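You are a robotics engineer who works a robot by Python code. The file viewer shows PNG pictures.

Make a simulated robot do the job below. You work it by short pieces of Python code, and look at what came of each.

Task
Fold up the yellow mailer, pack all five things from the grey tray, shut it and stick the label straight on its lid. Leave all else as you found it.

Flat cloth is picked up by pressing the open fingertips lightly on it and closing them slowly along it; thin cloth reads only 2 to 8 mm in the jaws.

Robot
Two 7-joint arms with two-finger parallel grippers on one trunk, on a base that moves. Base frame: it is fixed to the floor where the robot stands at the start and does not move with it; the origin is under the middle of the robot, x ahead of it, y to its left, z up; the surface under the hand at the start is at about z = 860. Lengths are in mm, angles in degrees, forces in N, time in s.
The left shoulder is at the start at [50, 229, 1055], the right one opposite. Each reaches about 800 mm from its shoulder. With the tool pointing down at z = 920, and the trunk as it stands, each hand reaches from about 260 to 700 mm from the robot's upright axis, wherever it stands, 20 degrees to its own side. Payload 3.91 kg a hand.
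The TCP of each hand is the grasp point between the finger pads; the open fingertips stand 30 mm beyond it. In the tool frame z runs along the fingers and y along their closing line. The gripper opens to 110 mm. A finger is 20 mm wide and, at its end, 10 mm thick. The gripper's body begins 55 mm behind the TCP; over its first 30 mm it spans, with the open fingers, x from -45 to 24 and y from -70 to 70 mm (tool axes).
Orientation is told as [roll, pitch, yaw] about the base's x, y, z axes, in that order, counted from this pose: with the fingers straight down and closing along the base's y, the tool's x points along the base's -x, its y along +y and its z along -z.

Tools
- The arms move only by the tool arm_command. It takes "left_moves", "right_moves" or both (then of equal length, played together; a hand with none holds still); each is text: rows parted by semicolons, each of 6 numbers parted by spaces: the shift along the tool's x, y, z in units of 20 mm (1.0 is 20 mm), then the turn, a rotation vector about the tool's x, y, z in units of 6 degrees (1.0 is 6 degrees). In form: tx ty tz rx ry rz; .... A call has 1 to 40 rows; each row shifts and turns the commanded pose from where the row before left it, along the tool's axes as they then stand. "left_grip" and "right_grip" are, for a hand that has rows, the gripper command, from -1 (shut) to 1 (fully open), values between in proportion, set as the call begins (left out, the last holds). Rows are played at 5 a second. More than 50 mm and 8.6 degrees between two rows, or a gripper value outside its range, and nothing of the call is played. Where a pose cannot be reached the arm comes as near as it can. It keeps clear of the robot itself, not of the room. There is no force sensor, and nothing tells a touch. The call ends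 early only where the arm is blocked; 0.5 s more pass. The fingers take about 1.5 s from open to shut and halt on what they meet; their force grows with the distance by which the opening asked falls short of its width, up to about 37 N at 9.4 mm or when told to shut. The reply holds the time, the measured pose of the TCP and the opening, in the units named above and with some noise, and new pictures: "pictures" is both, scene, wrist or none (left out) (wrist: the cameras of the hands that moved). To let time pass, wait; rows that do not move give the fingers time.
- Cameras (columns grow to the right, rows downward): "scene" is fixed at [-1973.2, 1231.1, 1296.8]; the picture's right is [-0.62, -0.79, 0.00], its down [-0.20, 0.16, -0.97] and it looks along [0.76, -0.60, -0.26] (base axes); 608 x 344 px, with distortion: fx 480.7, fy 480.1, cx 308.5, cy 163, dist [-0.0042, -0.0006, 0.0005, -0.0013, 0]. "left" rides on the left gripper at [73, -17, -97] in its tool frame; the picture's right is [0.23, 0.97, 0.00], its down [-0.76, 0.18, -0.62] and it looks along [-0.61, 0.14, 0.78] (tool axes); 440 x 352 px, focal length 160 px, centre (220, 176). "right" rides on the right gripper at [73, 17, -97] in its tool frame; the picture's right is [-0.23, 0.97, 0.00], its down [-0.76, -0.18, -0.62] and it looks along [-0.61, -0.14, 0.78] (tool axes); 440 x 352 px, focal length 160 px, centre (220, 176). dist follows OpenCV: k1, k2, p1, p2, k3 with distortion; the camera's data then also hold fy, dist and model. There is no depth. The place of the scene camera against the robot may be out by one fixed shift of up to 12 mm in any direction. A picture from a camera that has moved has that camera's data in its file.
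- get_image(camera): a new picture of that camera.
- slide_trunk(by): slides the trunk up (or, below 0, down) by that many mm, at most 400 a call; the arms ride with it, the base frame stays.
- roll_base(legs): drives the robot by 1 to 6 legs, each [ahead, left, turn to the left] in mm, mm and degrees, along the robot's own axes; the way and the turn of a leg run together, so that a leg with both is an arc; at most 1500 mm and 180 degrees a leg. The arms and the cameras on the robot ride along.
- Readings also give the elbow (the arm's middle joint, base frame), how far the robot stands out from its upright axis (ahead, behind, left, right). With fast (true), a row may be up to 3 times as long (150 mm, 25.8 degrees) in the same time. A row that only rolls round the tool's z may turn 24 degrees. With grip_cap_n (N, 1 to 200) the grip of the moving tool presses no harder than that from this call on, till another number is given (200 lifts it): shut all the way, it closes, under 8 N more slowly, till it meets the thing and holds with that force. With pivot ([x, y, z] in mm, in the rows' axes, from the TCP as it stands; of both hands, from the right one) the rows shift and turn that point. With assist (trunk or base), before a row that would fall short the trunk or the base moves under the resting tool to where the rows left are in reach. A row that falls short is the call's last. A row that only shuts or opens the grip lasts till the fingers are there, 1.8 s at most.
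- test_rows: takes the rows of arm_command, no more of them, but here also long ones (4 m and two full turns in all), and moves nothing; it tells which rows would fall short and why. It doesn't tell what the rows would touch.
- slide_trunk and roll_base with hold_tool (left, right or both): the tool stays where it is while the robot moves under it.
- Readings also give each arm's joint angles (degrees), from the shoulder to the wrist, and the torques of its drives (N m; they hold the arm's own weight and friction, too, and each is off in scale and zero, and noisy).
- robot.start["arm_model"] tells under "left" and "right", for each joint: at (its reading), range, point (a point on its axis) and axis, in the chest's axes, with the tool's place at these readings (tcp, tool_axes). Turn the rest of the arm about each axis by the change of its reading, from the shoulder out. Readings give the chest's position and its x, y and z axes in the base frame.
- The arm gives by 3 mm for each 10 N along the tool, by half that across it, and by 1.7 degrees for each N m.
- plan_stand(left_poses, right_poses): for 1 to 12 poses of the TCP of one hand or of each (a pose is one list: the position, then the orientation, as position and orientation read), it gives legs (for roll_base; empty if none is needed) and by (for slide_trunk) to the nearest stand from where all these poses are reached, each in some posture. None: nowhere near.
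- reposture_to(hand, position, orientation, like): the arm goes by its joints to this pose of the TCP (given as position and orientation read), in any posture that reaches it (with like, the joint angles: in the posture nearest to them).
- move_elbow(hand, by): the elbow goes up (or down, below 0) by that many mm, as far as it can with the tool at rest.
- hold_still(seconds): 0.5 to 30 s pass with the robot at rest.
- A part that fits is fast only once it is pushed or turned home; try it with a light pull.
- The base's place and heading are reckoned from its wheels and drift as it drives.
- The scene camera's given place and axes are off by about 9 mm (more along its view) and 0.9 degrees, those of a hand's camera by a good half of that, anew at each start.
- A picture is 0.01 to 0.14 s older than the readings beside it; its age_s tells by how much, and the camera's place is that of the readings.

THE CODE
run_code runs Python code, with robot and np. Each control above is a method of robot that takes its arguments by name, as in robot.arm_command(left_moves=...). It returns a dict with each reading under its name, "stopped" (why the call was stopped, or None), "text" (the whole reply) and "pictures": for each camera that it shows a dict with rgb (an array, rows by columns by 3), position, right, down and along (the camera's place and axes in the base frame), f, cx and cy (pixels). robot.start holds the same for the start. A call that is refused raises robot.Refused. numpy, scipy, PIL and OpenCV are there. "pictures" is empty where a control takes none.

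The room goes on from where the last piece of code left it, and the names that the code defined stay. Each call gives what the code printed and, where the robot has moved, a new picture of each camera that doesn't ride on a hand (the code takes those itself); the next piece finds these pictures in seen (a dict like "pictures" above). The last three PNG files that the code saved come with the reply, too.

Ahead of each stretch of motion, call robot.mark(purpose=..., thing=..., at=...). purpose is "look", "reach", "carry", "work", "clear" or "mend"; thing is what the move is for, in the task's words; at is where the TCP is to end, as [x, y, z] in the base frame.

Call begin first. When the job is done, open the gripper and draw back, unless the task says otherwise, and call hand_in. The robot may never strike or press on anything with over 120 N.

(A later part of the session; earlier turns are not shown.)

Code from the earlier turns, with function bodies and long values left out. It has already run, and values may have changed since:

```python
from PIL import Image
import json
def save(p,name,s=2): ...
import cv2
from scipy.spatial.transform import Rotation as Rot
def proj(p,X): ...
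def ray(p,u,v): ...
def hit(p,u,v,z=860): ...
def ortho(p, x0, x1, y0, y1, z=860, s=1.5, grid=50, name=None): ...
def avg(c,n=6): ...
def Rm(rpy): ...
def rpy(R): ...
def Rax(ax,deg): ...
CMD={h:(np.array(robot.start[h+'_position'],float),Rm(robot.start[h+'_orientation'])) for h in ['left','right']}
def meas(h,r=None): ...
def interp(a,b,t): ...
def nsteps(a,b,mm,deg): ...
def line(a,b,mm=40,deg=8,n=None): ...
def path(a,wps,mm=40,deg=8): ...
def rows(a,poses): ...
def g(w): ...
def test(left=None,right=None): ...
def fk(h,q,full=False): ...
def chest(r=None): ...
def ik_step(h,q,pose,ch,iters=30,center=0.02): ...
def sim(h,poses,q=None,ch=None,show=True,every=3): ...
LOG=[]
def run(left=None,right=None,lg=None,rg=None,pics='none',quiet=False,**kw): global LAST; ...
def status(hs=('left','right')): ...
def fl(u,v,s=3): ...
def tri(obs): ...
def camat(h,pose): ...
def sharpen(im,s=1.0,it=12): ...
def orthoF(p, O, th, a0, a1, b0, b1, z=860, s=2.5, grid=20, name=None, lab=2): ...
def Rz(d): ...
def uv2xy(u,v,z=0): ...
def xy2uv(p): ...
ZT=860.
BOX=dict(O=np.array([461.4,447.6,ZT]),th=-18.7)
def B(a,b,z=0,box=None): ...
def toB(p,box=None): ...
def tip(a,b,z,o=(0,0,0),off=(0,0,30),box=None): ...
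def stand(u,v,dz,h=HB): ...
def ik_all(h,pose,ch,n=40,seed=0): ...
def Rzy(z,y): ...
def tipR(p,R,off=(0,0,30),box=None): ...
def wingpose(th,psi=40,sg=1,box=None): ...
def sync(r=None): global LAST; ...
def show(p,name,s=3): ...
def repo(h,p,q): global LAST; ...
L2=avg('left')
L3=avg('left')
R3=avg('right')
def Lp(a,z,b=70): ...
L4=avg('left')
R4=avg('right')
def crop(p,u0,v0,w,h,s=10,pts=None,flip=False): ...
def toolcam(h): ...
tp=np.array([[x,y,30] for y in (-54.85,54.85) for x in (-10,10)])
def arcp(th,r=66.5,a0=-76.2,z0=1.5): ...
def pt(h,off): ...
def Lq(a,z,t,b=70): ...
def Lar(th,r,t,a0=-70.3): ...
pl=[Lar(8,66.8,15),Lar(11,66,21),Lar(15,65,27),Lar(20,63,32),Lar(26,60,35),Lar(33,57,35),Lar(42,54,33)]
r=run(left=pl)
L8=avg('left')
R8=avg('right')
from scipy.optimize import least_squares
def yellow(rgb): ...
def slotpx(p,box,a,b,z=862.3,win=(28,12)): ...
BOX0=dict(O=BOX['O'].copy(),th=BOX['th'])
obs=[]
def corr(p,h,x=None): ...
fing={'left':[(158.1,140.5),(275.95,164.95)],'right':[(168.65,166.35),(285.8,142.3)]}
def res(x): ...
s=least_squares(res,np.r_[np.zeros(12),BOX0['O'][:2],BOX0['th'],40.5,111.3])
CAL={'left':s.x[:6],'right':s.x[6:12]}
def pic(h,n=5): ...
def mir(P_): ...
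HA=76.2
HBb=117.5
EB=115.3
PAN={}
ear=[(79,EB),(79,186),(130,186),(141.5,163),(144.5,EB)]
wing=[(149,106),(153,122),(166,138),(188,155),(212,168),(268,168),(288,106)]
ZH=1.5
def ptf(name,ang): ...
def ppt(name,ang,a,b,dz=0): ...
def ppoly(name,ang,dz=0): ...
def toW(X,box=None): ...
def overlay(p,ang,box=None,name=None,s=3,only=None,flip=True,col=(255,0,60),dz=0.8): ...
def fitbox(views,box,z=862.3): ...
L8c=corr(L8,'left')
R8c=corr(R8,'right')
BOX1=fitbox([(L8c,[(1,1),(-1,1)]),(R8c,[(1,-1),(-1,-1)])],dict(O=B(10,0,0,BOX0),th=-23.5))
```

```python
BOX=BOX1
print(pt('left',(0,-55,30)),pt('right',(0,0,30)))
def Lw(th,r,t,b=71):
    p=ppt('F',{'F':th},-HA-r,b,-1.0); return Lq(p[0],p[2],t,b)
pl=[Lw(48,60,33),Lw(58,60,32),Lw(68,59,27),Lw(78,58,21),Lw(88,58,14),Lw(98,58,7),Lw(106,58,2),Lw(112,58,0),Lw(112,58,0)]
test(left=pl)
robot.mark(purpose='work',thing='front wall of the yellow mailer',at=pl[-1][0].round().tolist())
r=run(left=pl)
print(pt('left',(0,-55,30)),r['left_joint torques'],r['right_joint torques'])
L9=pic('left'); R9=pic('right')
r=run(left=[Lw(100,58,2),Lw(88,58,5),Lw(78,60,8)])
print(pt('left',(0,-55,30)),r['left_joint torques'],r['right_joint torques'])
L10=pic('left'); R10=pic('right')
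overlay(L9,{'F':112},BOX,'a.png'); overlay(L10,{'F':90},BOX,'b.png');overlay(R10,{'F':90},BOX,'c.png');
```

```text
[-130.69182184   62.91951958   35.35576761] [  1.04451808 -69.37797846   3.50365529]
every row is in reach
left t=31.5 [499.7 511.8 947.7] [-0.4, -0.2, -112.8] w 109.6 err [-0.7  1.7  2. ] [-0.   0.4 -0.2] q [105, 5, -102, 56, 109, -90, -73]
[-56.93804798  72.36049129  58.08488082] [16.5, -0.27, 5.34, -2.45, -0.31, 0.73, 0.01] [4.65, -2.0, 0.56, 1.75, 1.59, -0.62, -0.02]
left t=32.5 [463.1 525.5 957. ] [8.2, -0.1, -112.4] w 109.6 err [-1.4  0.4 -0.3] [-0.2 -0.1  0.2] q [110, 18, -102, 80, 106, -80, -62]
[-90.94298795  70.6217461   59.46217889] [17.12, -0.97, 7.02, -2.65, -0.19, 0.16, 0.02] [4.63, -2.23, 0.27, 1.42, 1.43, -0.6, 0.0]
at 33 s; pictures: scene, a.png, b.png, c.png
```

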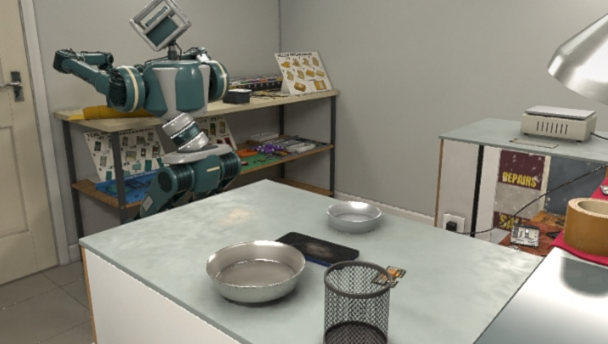

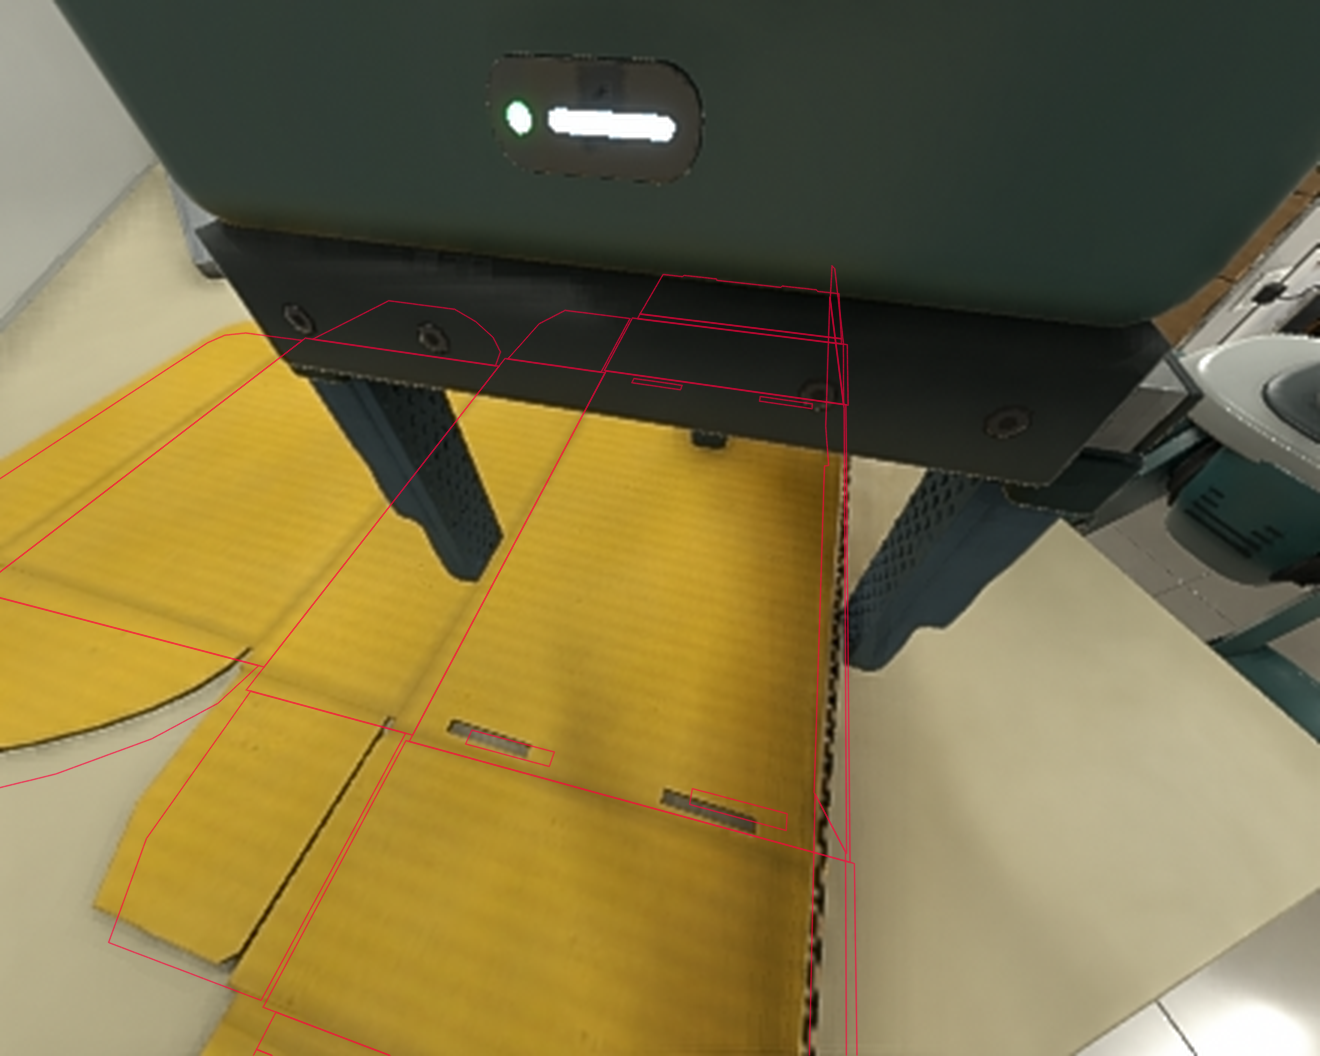

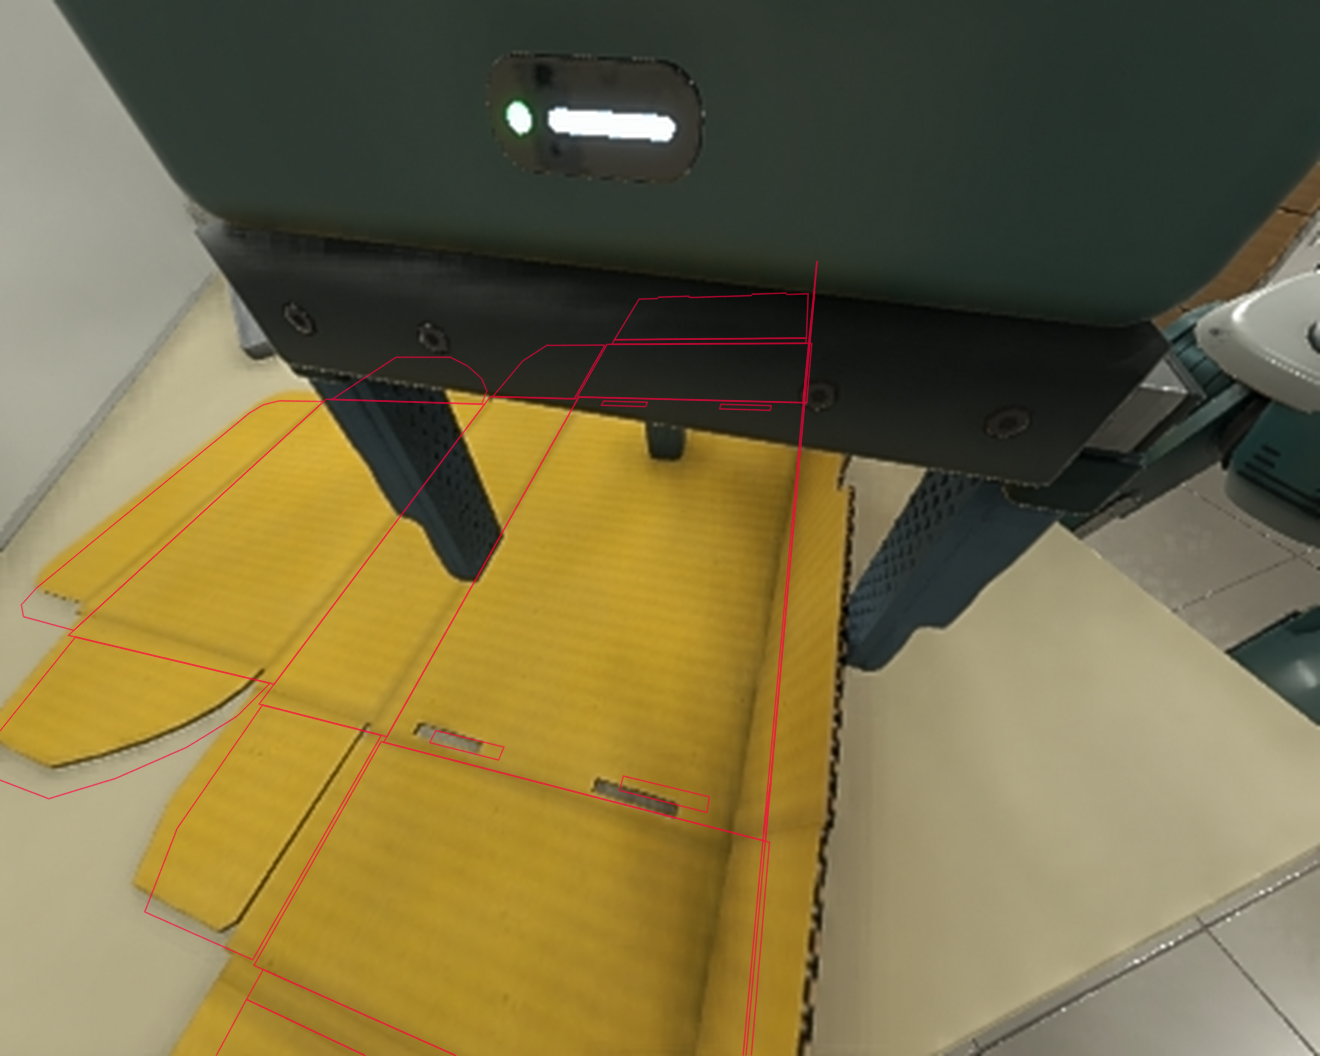

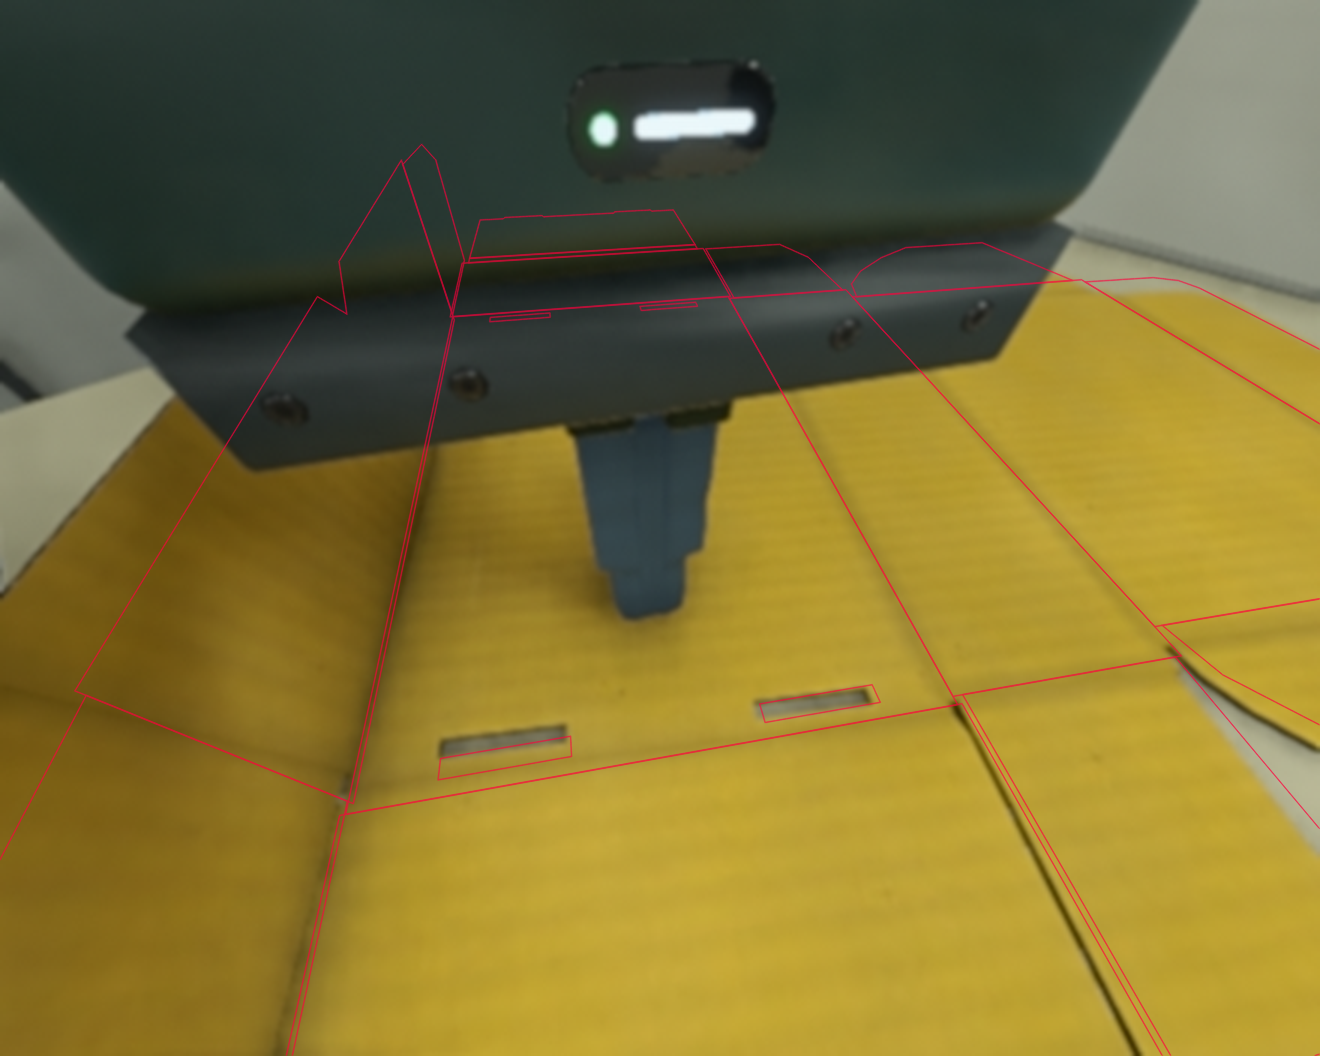

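```python
def angfit(p,name,flat_pts,pix,ang,box,rng_=(-20,200)):
    # best angle so that pixel(s) lie on the polyline flat_pts of the panel
    best=[]
    for t in np.arange(*rng_,0.5):
        a=dict(ang); a[name]=t
        X=np.concatenate([np.linspace(ppt(name,a,*flat_pts[i]),ppt(name,a,*flat_pts[i+1]),80) for i in range(len(flat_pts)-1)]) if len(flat_pts)>1 else ppt(name,a,*flat_pts[0])[None]
        uv,z=proj(p,toW(X,box)); uv=uv[z>10]
        if len(uv)==0: continue
        best.append((np.mean([np.linalg.norm(uv-np.array(q),axis=1).min() for q in pix]),t))
    best.sort(); return best[0][1],round(best[0][0],1)
BOX2=fitbox([(L10,[(1,1),(-1,1)]),(R10,[(1,-1),(-1,-1)])],dict(O=B(5,0,0),th=-25.5))
print(angfit(L9,'F',[(-146,11),(-146,115)],[fl(833,680),fl(824,800)],{},BOX2,(60,130)))
print(angfit(L10,'F',[(-146,11),(-146,115)],[fl(848,560),fl(830,800)],{},BOX2,(40,130)))
print(angfit(R10,'F',[(-146,-11),(-146,-115)],[fl(160,412),fl(10,585)],{},BOX2,(55,130)))
print(angfit(L8c,'F',[(-146,11),(-146,115)],[fl(850,520),fl(832,800)],{},BOX1,(10,130)))
overlay(R9,{'F':100},BOX2,'a.png'); overlay(L10,{'F':68},BOX2,'b.png');overlay(R10,{'F':68},BOX2,'c.png');
```

```text
1 1 [39.0, 112.7, 31.75, 5.75]
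-1 1 [-41.9, 112.7, 31.25, 4.75]
1 -1 [38.9, -109.2, 31.25, 4.75]
-1 -1 [-40.9, -109.6, 31.25, 4.75]
fit [477.8 444.6 -25.3] [ 0.1 -0.3 -0.  -0.2 -0.9 -0.1  0.7 -0. ]
(np.float64(103.5), np.float64(0.4))
(np.float64(72.0), np.float64(0.8))
(np.float64(72.0), np.float64(0.4))
(np.float64(35.0), np.float64(0.5))
at 33 s; pictures: a.png, b.png, c.png
```

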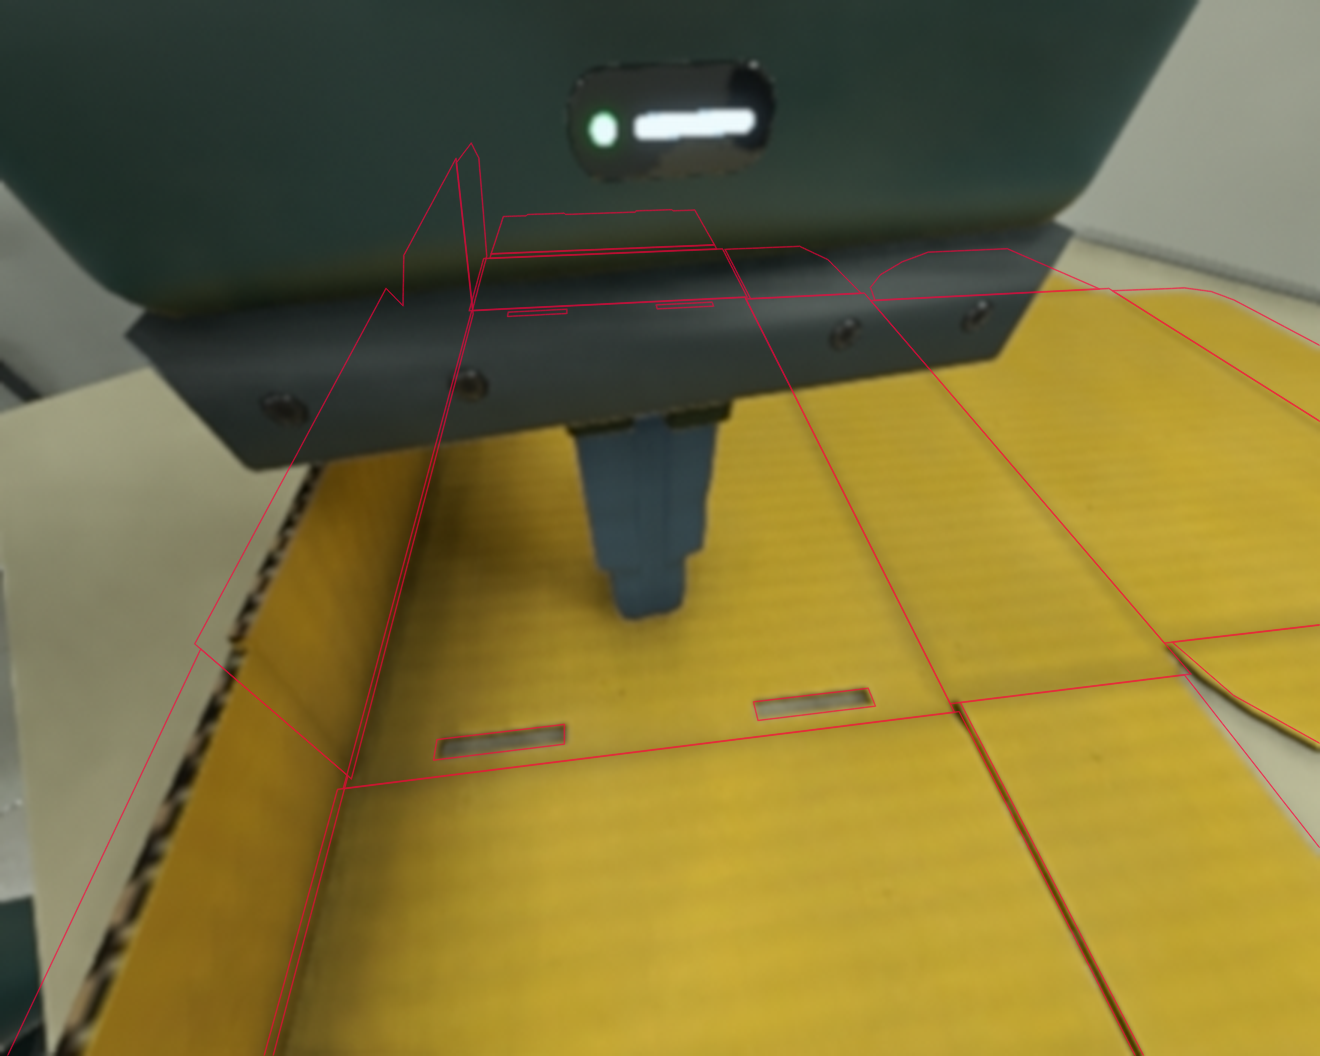

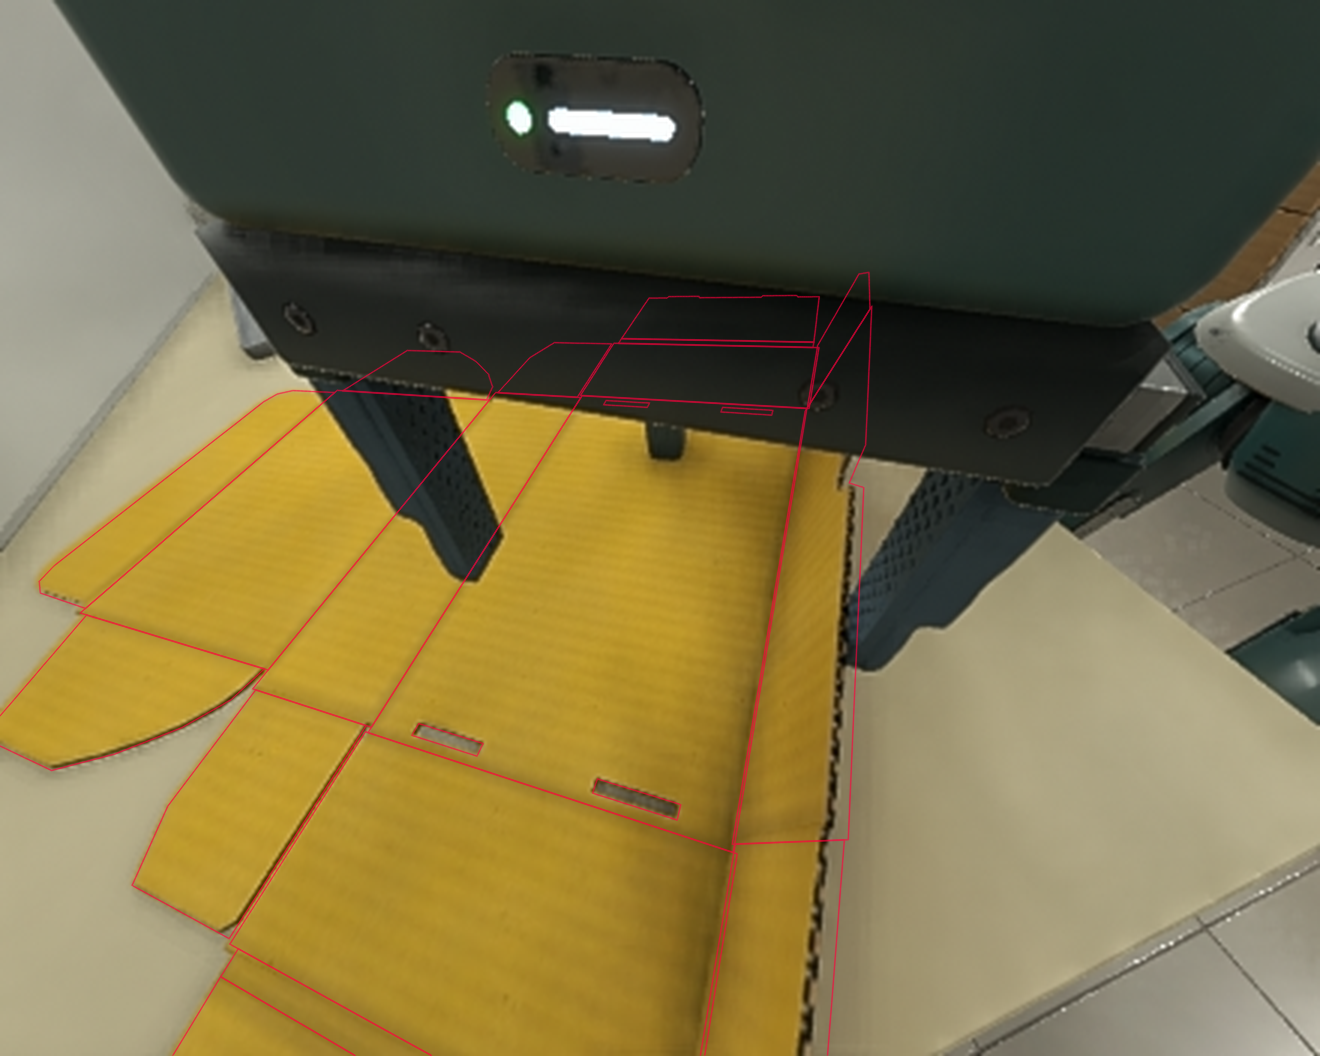

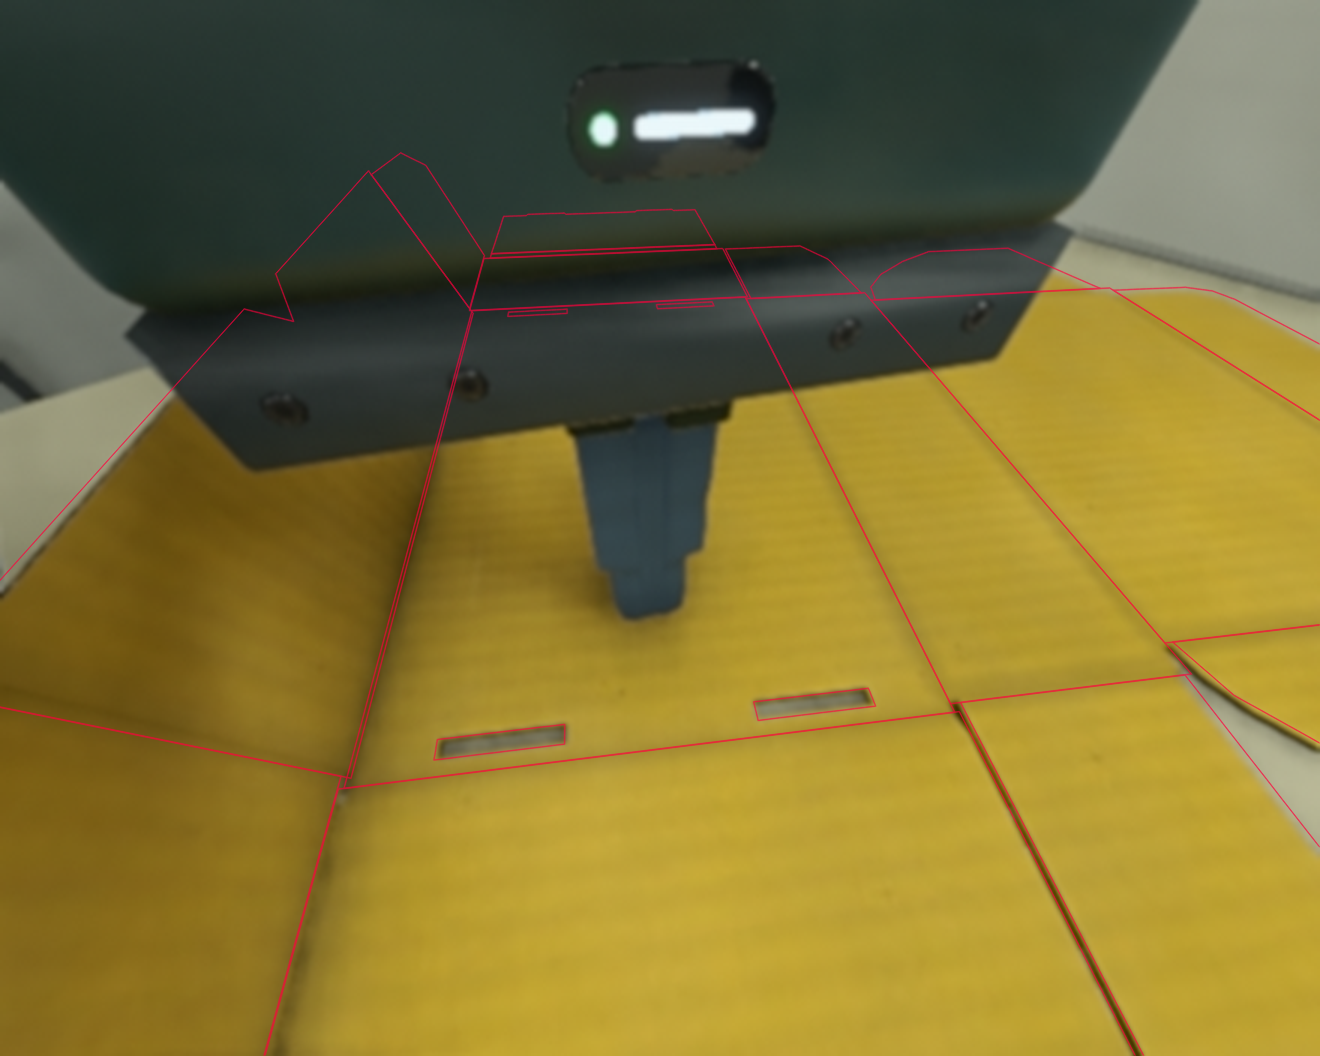

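```python
BOX=BOX2
print(pt('left',(0,-55,30)),pt('right',(0,0,30)))
pl=[Lw(t,r_,k,b=68) for t,r_,k in [(84,58,8),(97,58,6),(109,57,4),(119,56,2),(127,56,1),(133,56,0),(135,56,0),(135,56,0)]]
test(left=pl)
robot.mark(purpose='work',thing='front wall of the yellow mailer',at=pl[-1][0].round().tolist())
r=run(left=pl)
print(pt('left',(0,-55,30)),r['left_joint torques'],r['right_joint torques'])
L11=pic('left'); R11=pic('right')
r=run(left=[Lw(t,r_,k,b=68) for t,r_,k in [(122,57,1),(105,58,3),(88,60,5),(74,62,8)]])
print(pt('left',(0,-55,30)),r['left_joint torques'],r['right_joint torques'])
L12=pic('left'); R12=pic('right')
BOX3=fitbox([(L12,[(1,1),(-1,1)]),(R12,[(1,-1),(-1,-1)])],BOX)
overlay(R11,{'F':130},BOX3,'a.png'); overlay(L12,{'F':90},BOX3,'b.png');overlay(R12,{'F':90},BOX3,'c.png');
```

```text
[-98.0346213   64.12531384  59.46217889] [  0.44494576 -70.85066417   2.80516297]
every row is in reach
left t=34.3 [521.3 500.5 934.2] [-0.4, -0.1, -115.1] w 109.6 err [-1.6  2.   2.4] [0.1 0.4 0.2] q [102, -2, -102, 44, 107, -91, -81]
[-39.85325726  68.80271673  44.5847455 ] [16.75, -0.16, 5.02, -1.87, -0.05, 0.68, 0.0] [4.83, -1.98, 0.51, 1.61, 1.58, -0.61, -0.02]
left t=35.5 [466.7 523.5 957.1] [8.0, 0.2, -115.3] w 109.6 err [-0.5 -1.4 -1.1] [ 0.2 -0.1  0. ] q [109, 17, -102, 79, 106, -81, -66]
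[-94.12554085  66.5924322   59.73766501] [16.39, -0.93, 6.66, -2.63, 0.11, 0.09, -0.05] [4.8, -2.22, 0.49, 1.4, 1.38, -0.6, 0.03]
1 1 [38.7, 112.0, 31.75, 5.25]
-1 1 [-42.1, 111.9, 31.25, 5.0]
1 -1 [40.1, -109.2, 31.25, 4.75]
-1 -1 [-40.2, -109.4, 31.5, 4.75]
fit [477.8 446.4 -24.9] [ 0.6 -0.9  0.1 -0.5 -0.5 -0.2  0.5 -0.8]
at 36 s; pictures: scene, a.png, b.png, c.png
```

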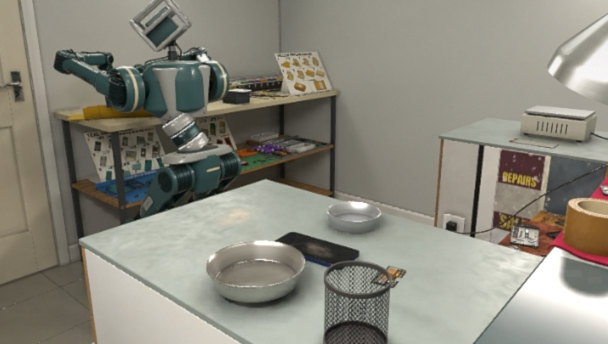

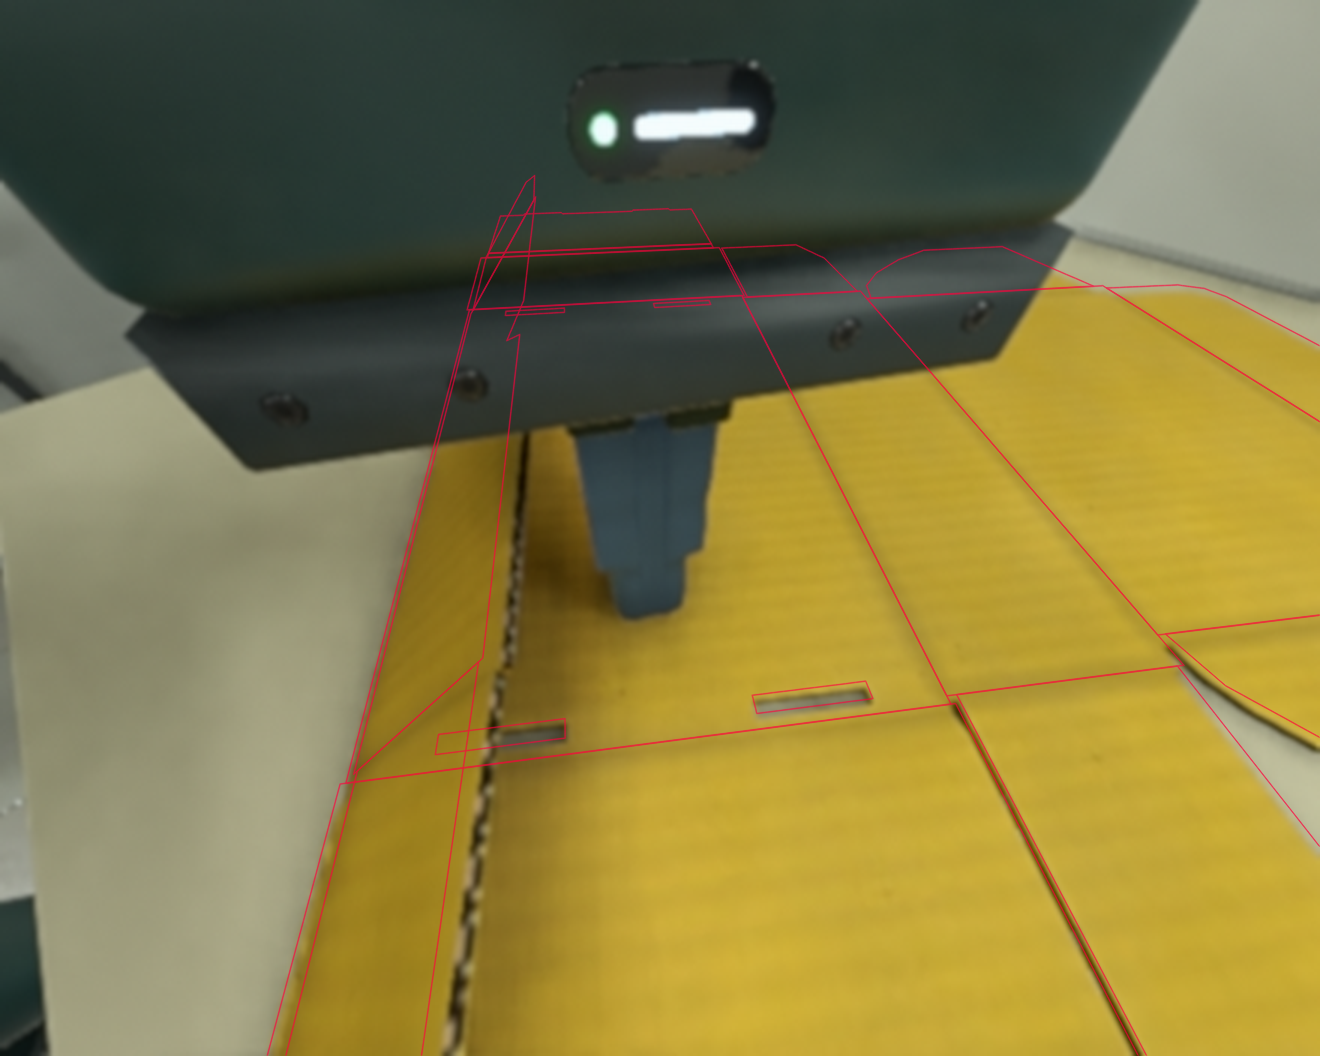

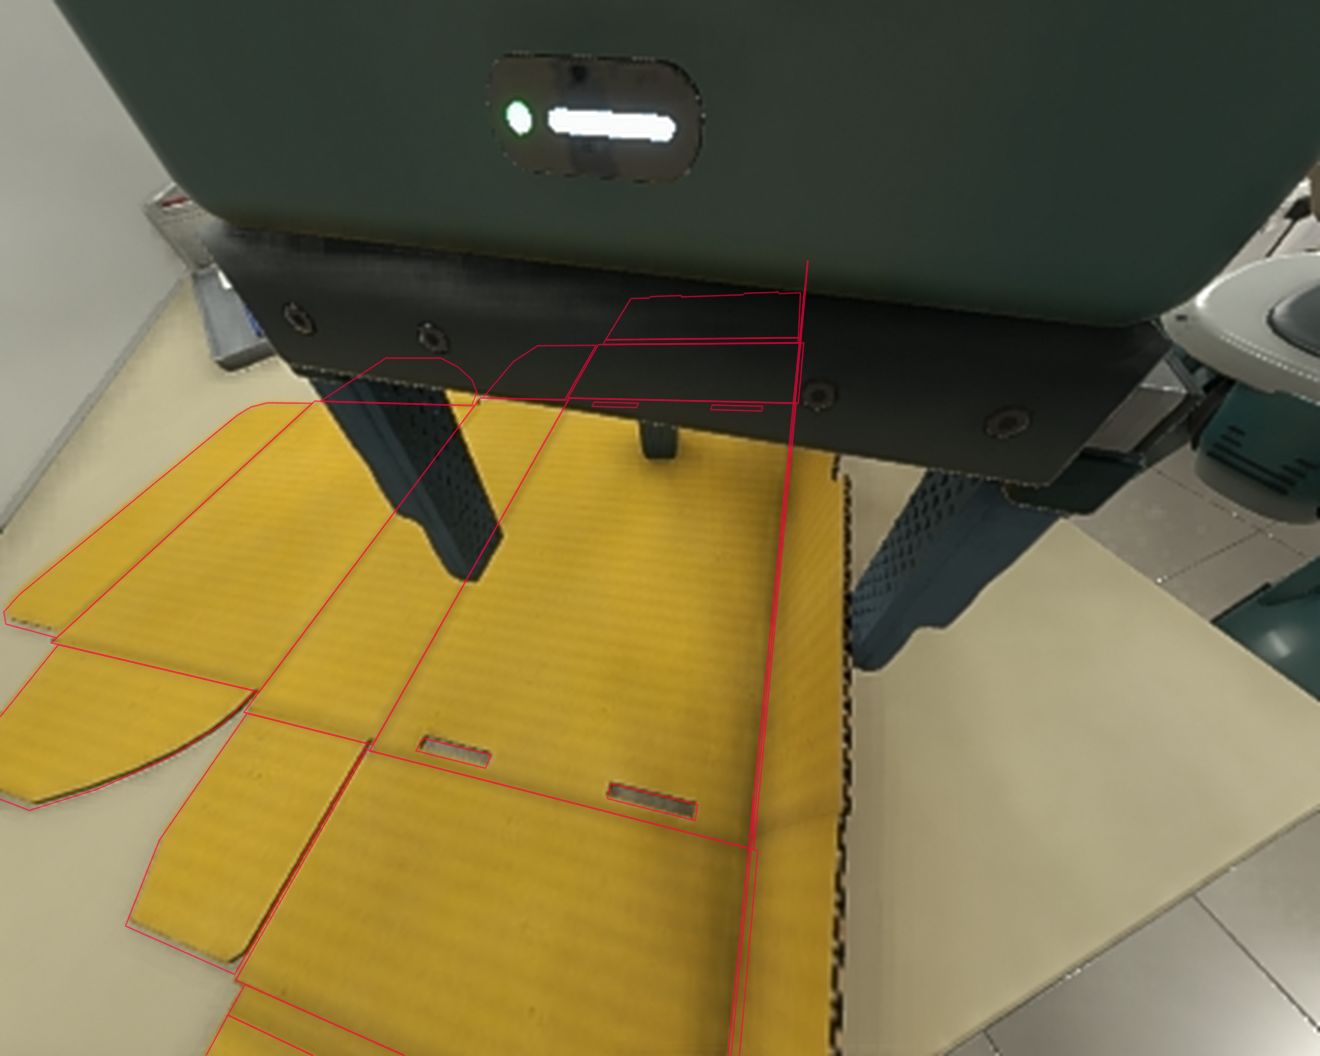

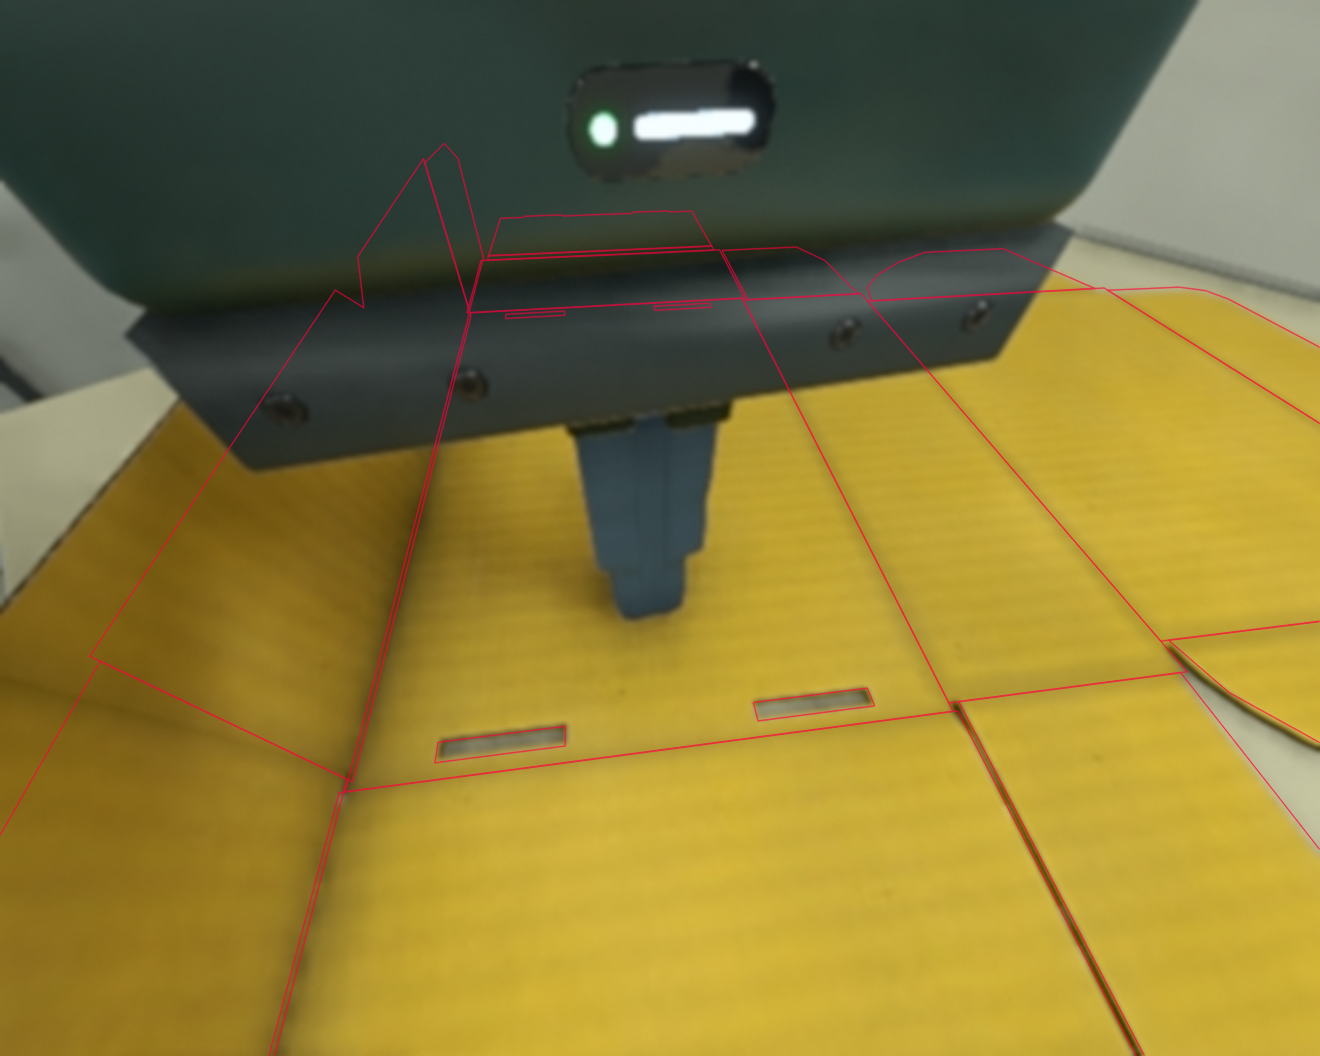

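```python
BOX=BOX3
robot.mark(purpose='clear',thing='front wall of the yellow mailer',at=Lw(40,60,25,b=68)[0].round().tolist())
r=run(left=[Lw(t,r_,k,b=68) for t,r_,k in [(64,61,13),(52,61,19),(40,61,25)]])
print(pt('left',(0,-55,30)),r['left_joint torques'],r['right_joint torques'])
L13=pic('left'); R13=pic('right')
overlay(L13,{'F':50},BOX3,'b.png');overlay(R13,{'F':50},BOX3,'c.png');
```

```text
left t=36.6 [426.  545.2 948.3] [25.2, -0.1, -114.7] w 109.6 err [-2.1  0.7 -2.1] [-0.2 -0.1  0.2] q [111, 34, -104, 106, 91, -63, -51]
[-125.62770136   67.52678753   37.7374044 ] [13.13, -1.79, 7.09, -2.01, -0.04, 0.13, -0.03] [4.85, -2.23, 0.43, 1.49, 1.33, -0.61, 0.0]
at 37 s; pictures: scene, b.png, c.png
```

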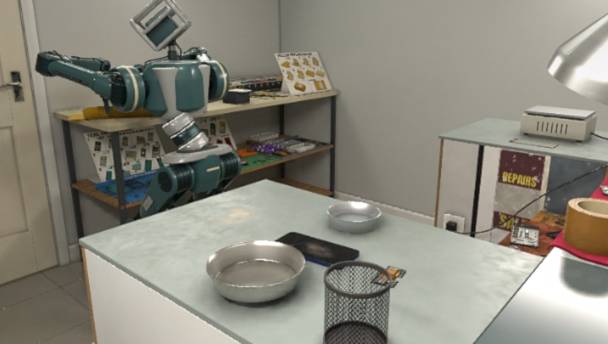

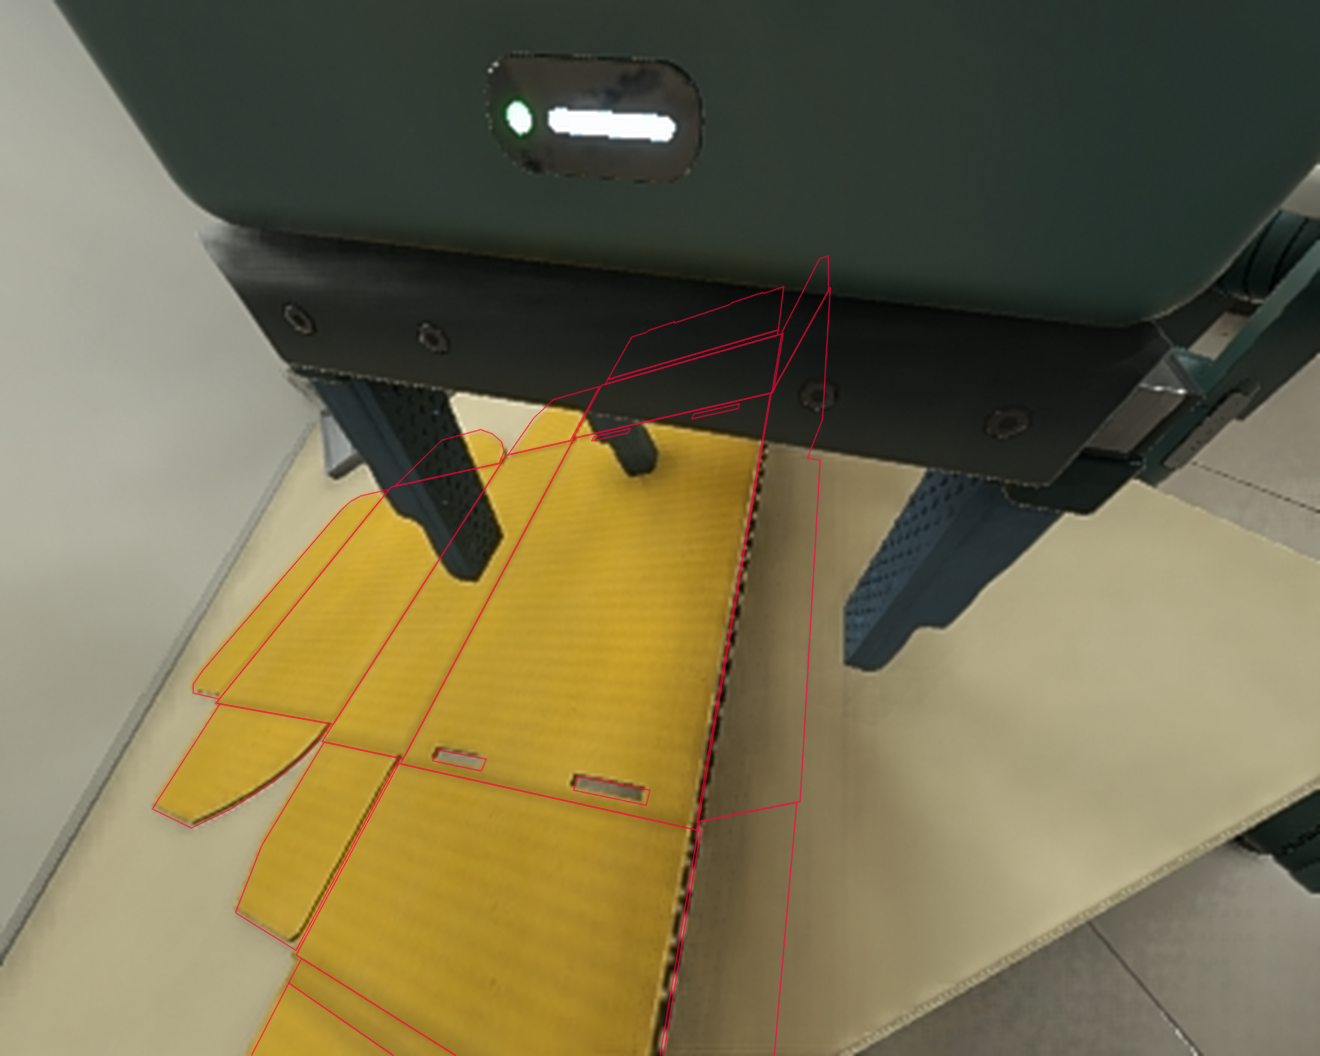

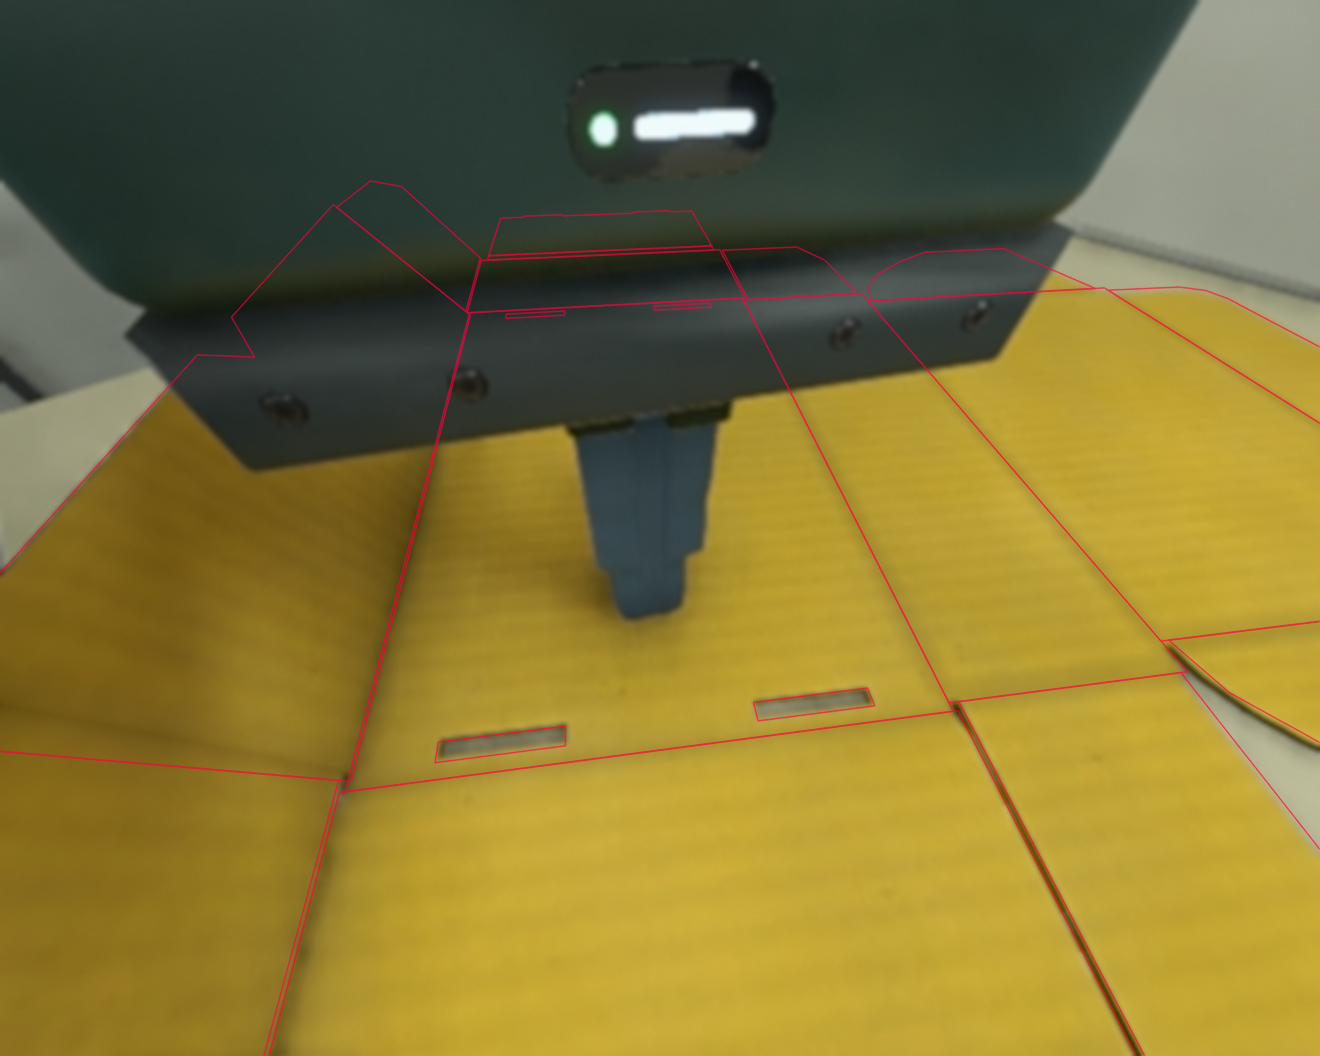

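```python
print('rest',angfit(L13,'F',[(-146,11),(-146,115)],[fl(733,630),fl(707,800)],{},BOX3,(30,130)))
print('12',angfit(L12,'F',[(-146,11),(-146,115)],[fl(848,560),fl(845,780)],{},BOX3,(30,130)))
print('11',angfit(R11,'F',[(-146,-11),(-146,-115)],[fl(524,470),fl(508,660)],{},BOX2,(100,160)))
import re
def parse(t):
    d={}
    for l in t.split('\n'):
        if ': [' in l:
            k,v=l.split(': ',1)
            try: d[k]=json.loads(v)
            except: pass
    return d
for t in LOG[2:]:
    d=parse(t); print(t.split('\n')[0],np.round(d['left_joint angles']).astype(int).tolist(),d['left_joint torques'])
```

```text
rest (np.float64(66.5), np.float64(4.8))
12 (np.float64(74.5), np.float64(1.0))
11 (np.float64(134.5), np.float64(0.5))
clock: 21.5 [107, 26, -105, 100, 102, -78, -49] [14.07, -1.12, 6.86, -1.94, 0.12, -0.13, 0.06]
clock: 24.7 [108, 24, -104, 95, 104, -81, -51] [14.53, -1.35, 6.67, -2.17, 0.06, -0.02, 0.0]
clock: 26.2 [106, 24, -106, 96, 103, -79, -51] [14.19, -1.18, 6.76, -4.12, -0.92, 1.01, -0.03]
clock: 27.5 [108, 28, -105, 102, 97, -74, -47] [16.09, -2.07, 8.87, -3.58, -0.4, 1.46, 0.15]
clock: 29.3 [112, 37, -104, 116, 79, -62, -35] [13.43, -2.25, 8.23, -4.18, -1.04, 1.29, 0.17]
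clock: 31.5 [105, 5, -102, 56, 109, -90, -73] [16.5, -0.27, 5.34, -2.45, -0.31, 0.73, 0.01]
clock: 32.5 [110, 18, -102, 80, 106, -80, -62] [17.12, -0.97, 7.02, -2.65, -0.19, 0.16, 0.02]
clock: 34.3 [102, -2, -102, 44, 107, -91, -81] [16.75, -0.16, 5.02, -1.87, -0.05, 0.68, 0.0]
clock: 35.5 [109, 17, -102, 79, 106, -81, -66] [16.39, -0.93, 6.66, -2.63, 0.11, 0.09, -0.05]
clock: 36.6 [111, 34, -104, 106, 91, -63, -51] [13.13, -1.79, 7.09, -2.01, -0.04, 0.13, -0.03]
at 37 s; pictures: none, as the robot has not moved
```

```python
def tipr(a,b,z): return tip(a,b,z,(0,0,90))
robot.mark(purpose='work',thing='front wall of the yellow mailer',at=Lw(165,56,0,b=68)[0].round().tolist())
c0=toB(CMD['right'][0]); print(c0)
pr=[tipr(0,-71,5),tipr(12,-70,9),tipr(26,-68,6),tipr(28,-68,-1),tipr(28,-68,-5)]
pl=[Lw(t,r_,k,b=68) for t,r_,k in [(45,61,23),(50,61,21),(55,61,19),(60,61,17),(64,60,15),(76,59,11),(90,58,7),(104,57,4),(118,56,2),(131,56,1),(142,56,0),(151,56,0)]]
test(left=pl+[Lw(168,56,0,b=68)],right=pr)
r=run(left=pl,right=pr)
print(pt('left',(0,-55,30)),r['left_joint torques'],r['right_joint torques'])
R14=pic('right')
e=np.linalg.norm(meas('left')[0]-CMD['left'][0])
if e<6:
    r=run(left=[Lw(t,56,0,b=68) for t in (158,164,168,168,168,168,168,168)])
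    print(pt('left',(0,-55,30)),r['left_joint torques'],r['right_joint torques'])
L15=pic('left'); R15=pic('right')
overlay(L15,{'F':165},BOX3,'b.png');overlay(R15,{'F':165},BOX3,'c.png');
```

```text
[ -2.78466042 -74.8272348   21.5       ]
every row is in reach
left t=39.4 [527.7 496.5 926.1] [-1.0, -0.1, -115.1] w 109.6 err [-3.5 -0.   6.6] [ 0.3  0.9 -0.2] q [101, -4, -102, 40, 107, -91, -83]
right t=39.4 [474.4 373.  893.1] [-0.2, -0.1, 65.3] w 0.1 err [-0.1  0.1  8.1] [ 0.  -0.2  0.2] q [108, 25, -112, 86, 108, -78, 1]
[-31.39954678  66.61184775  37.06449572] [13.25, -1.13, 3.47, -2.22, -0.28, 1.66, -0.05] [9.7, -0.95, 2.83, -1.1, 0.0, 0.08, -0.03]
at 40 s; pictures: scene, b.png, c.png
```

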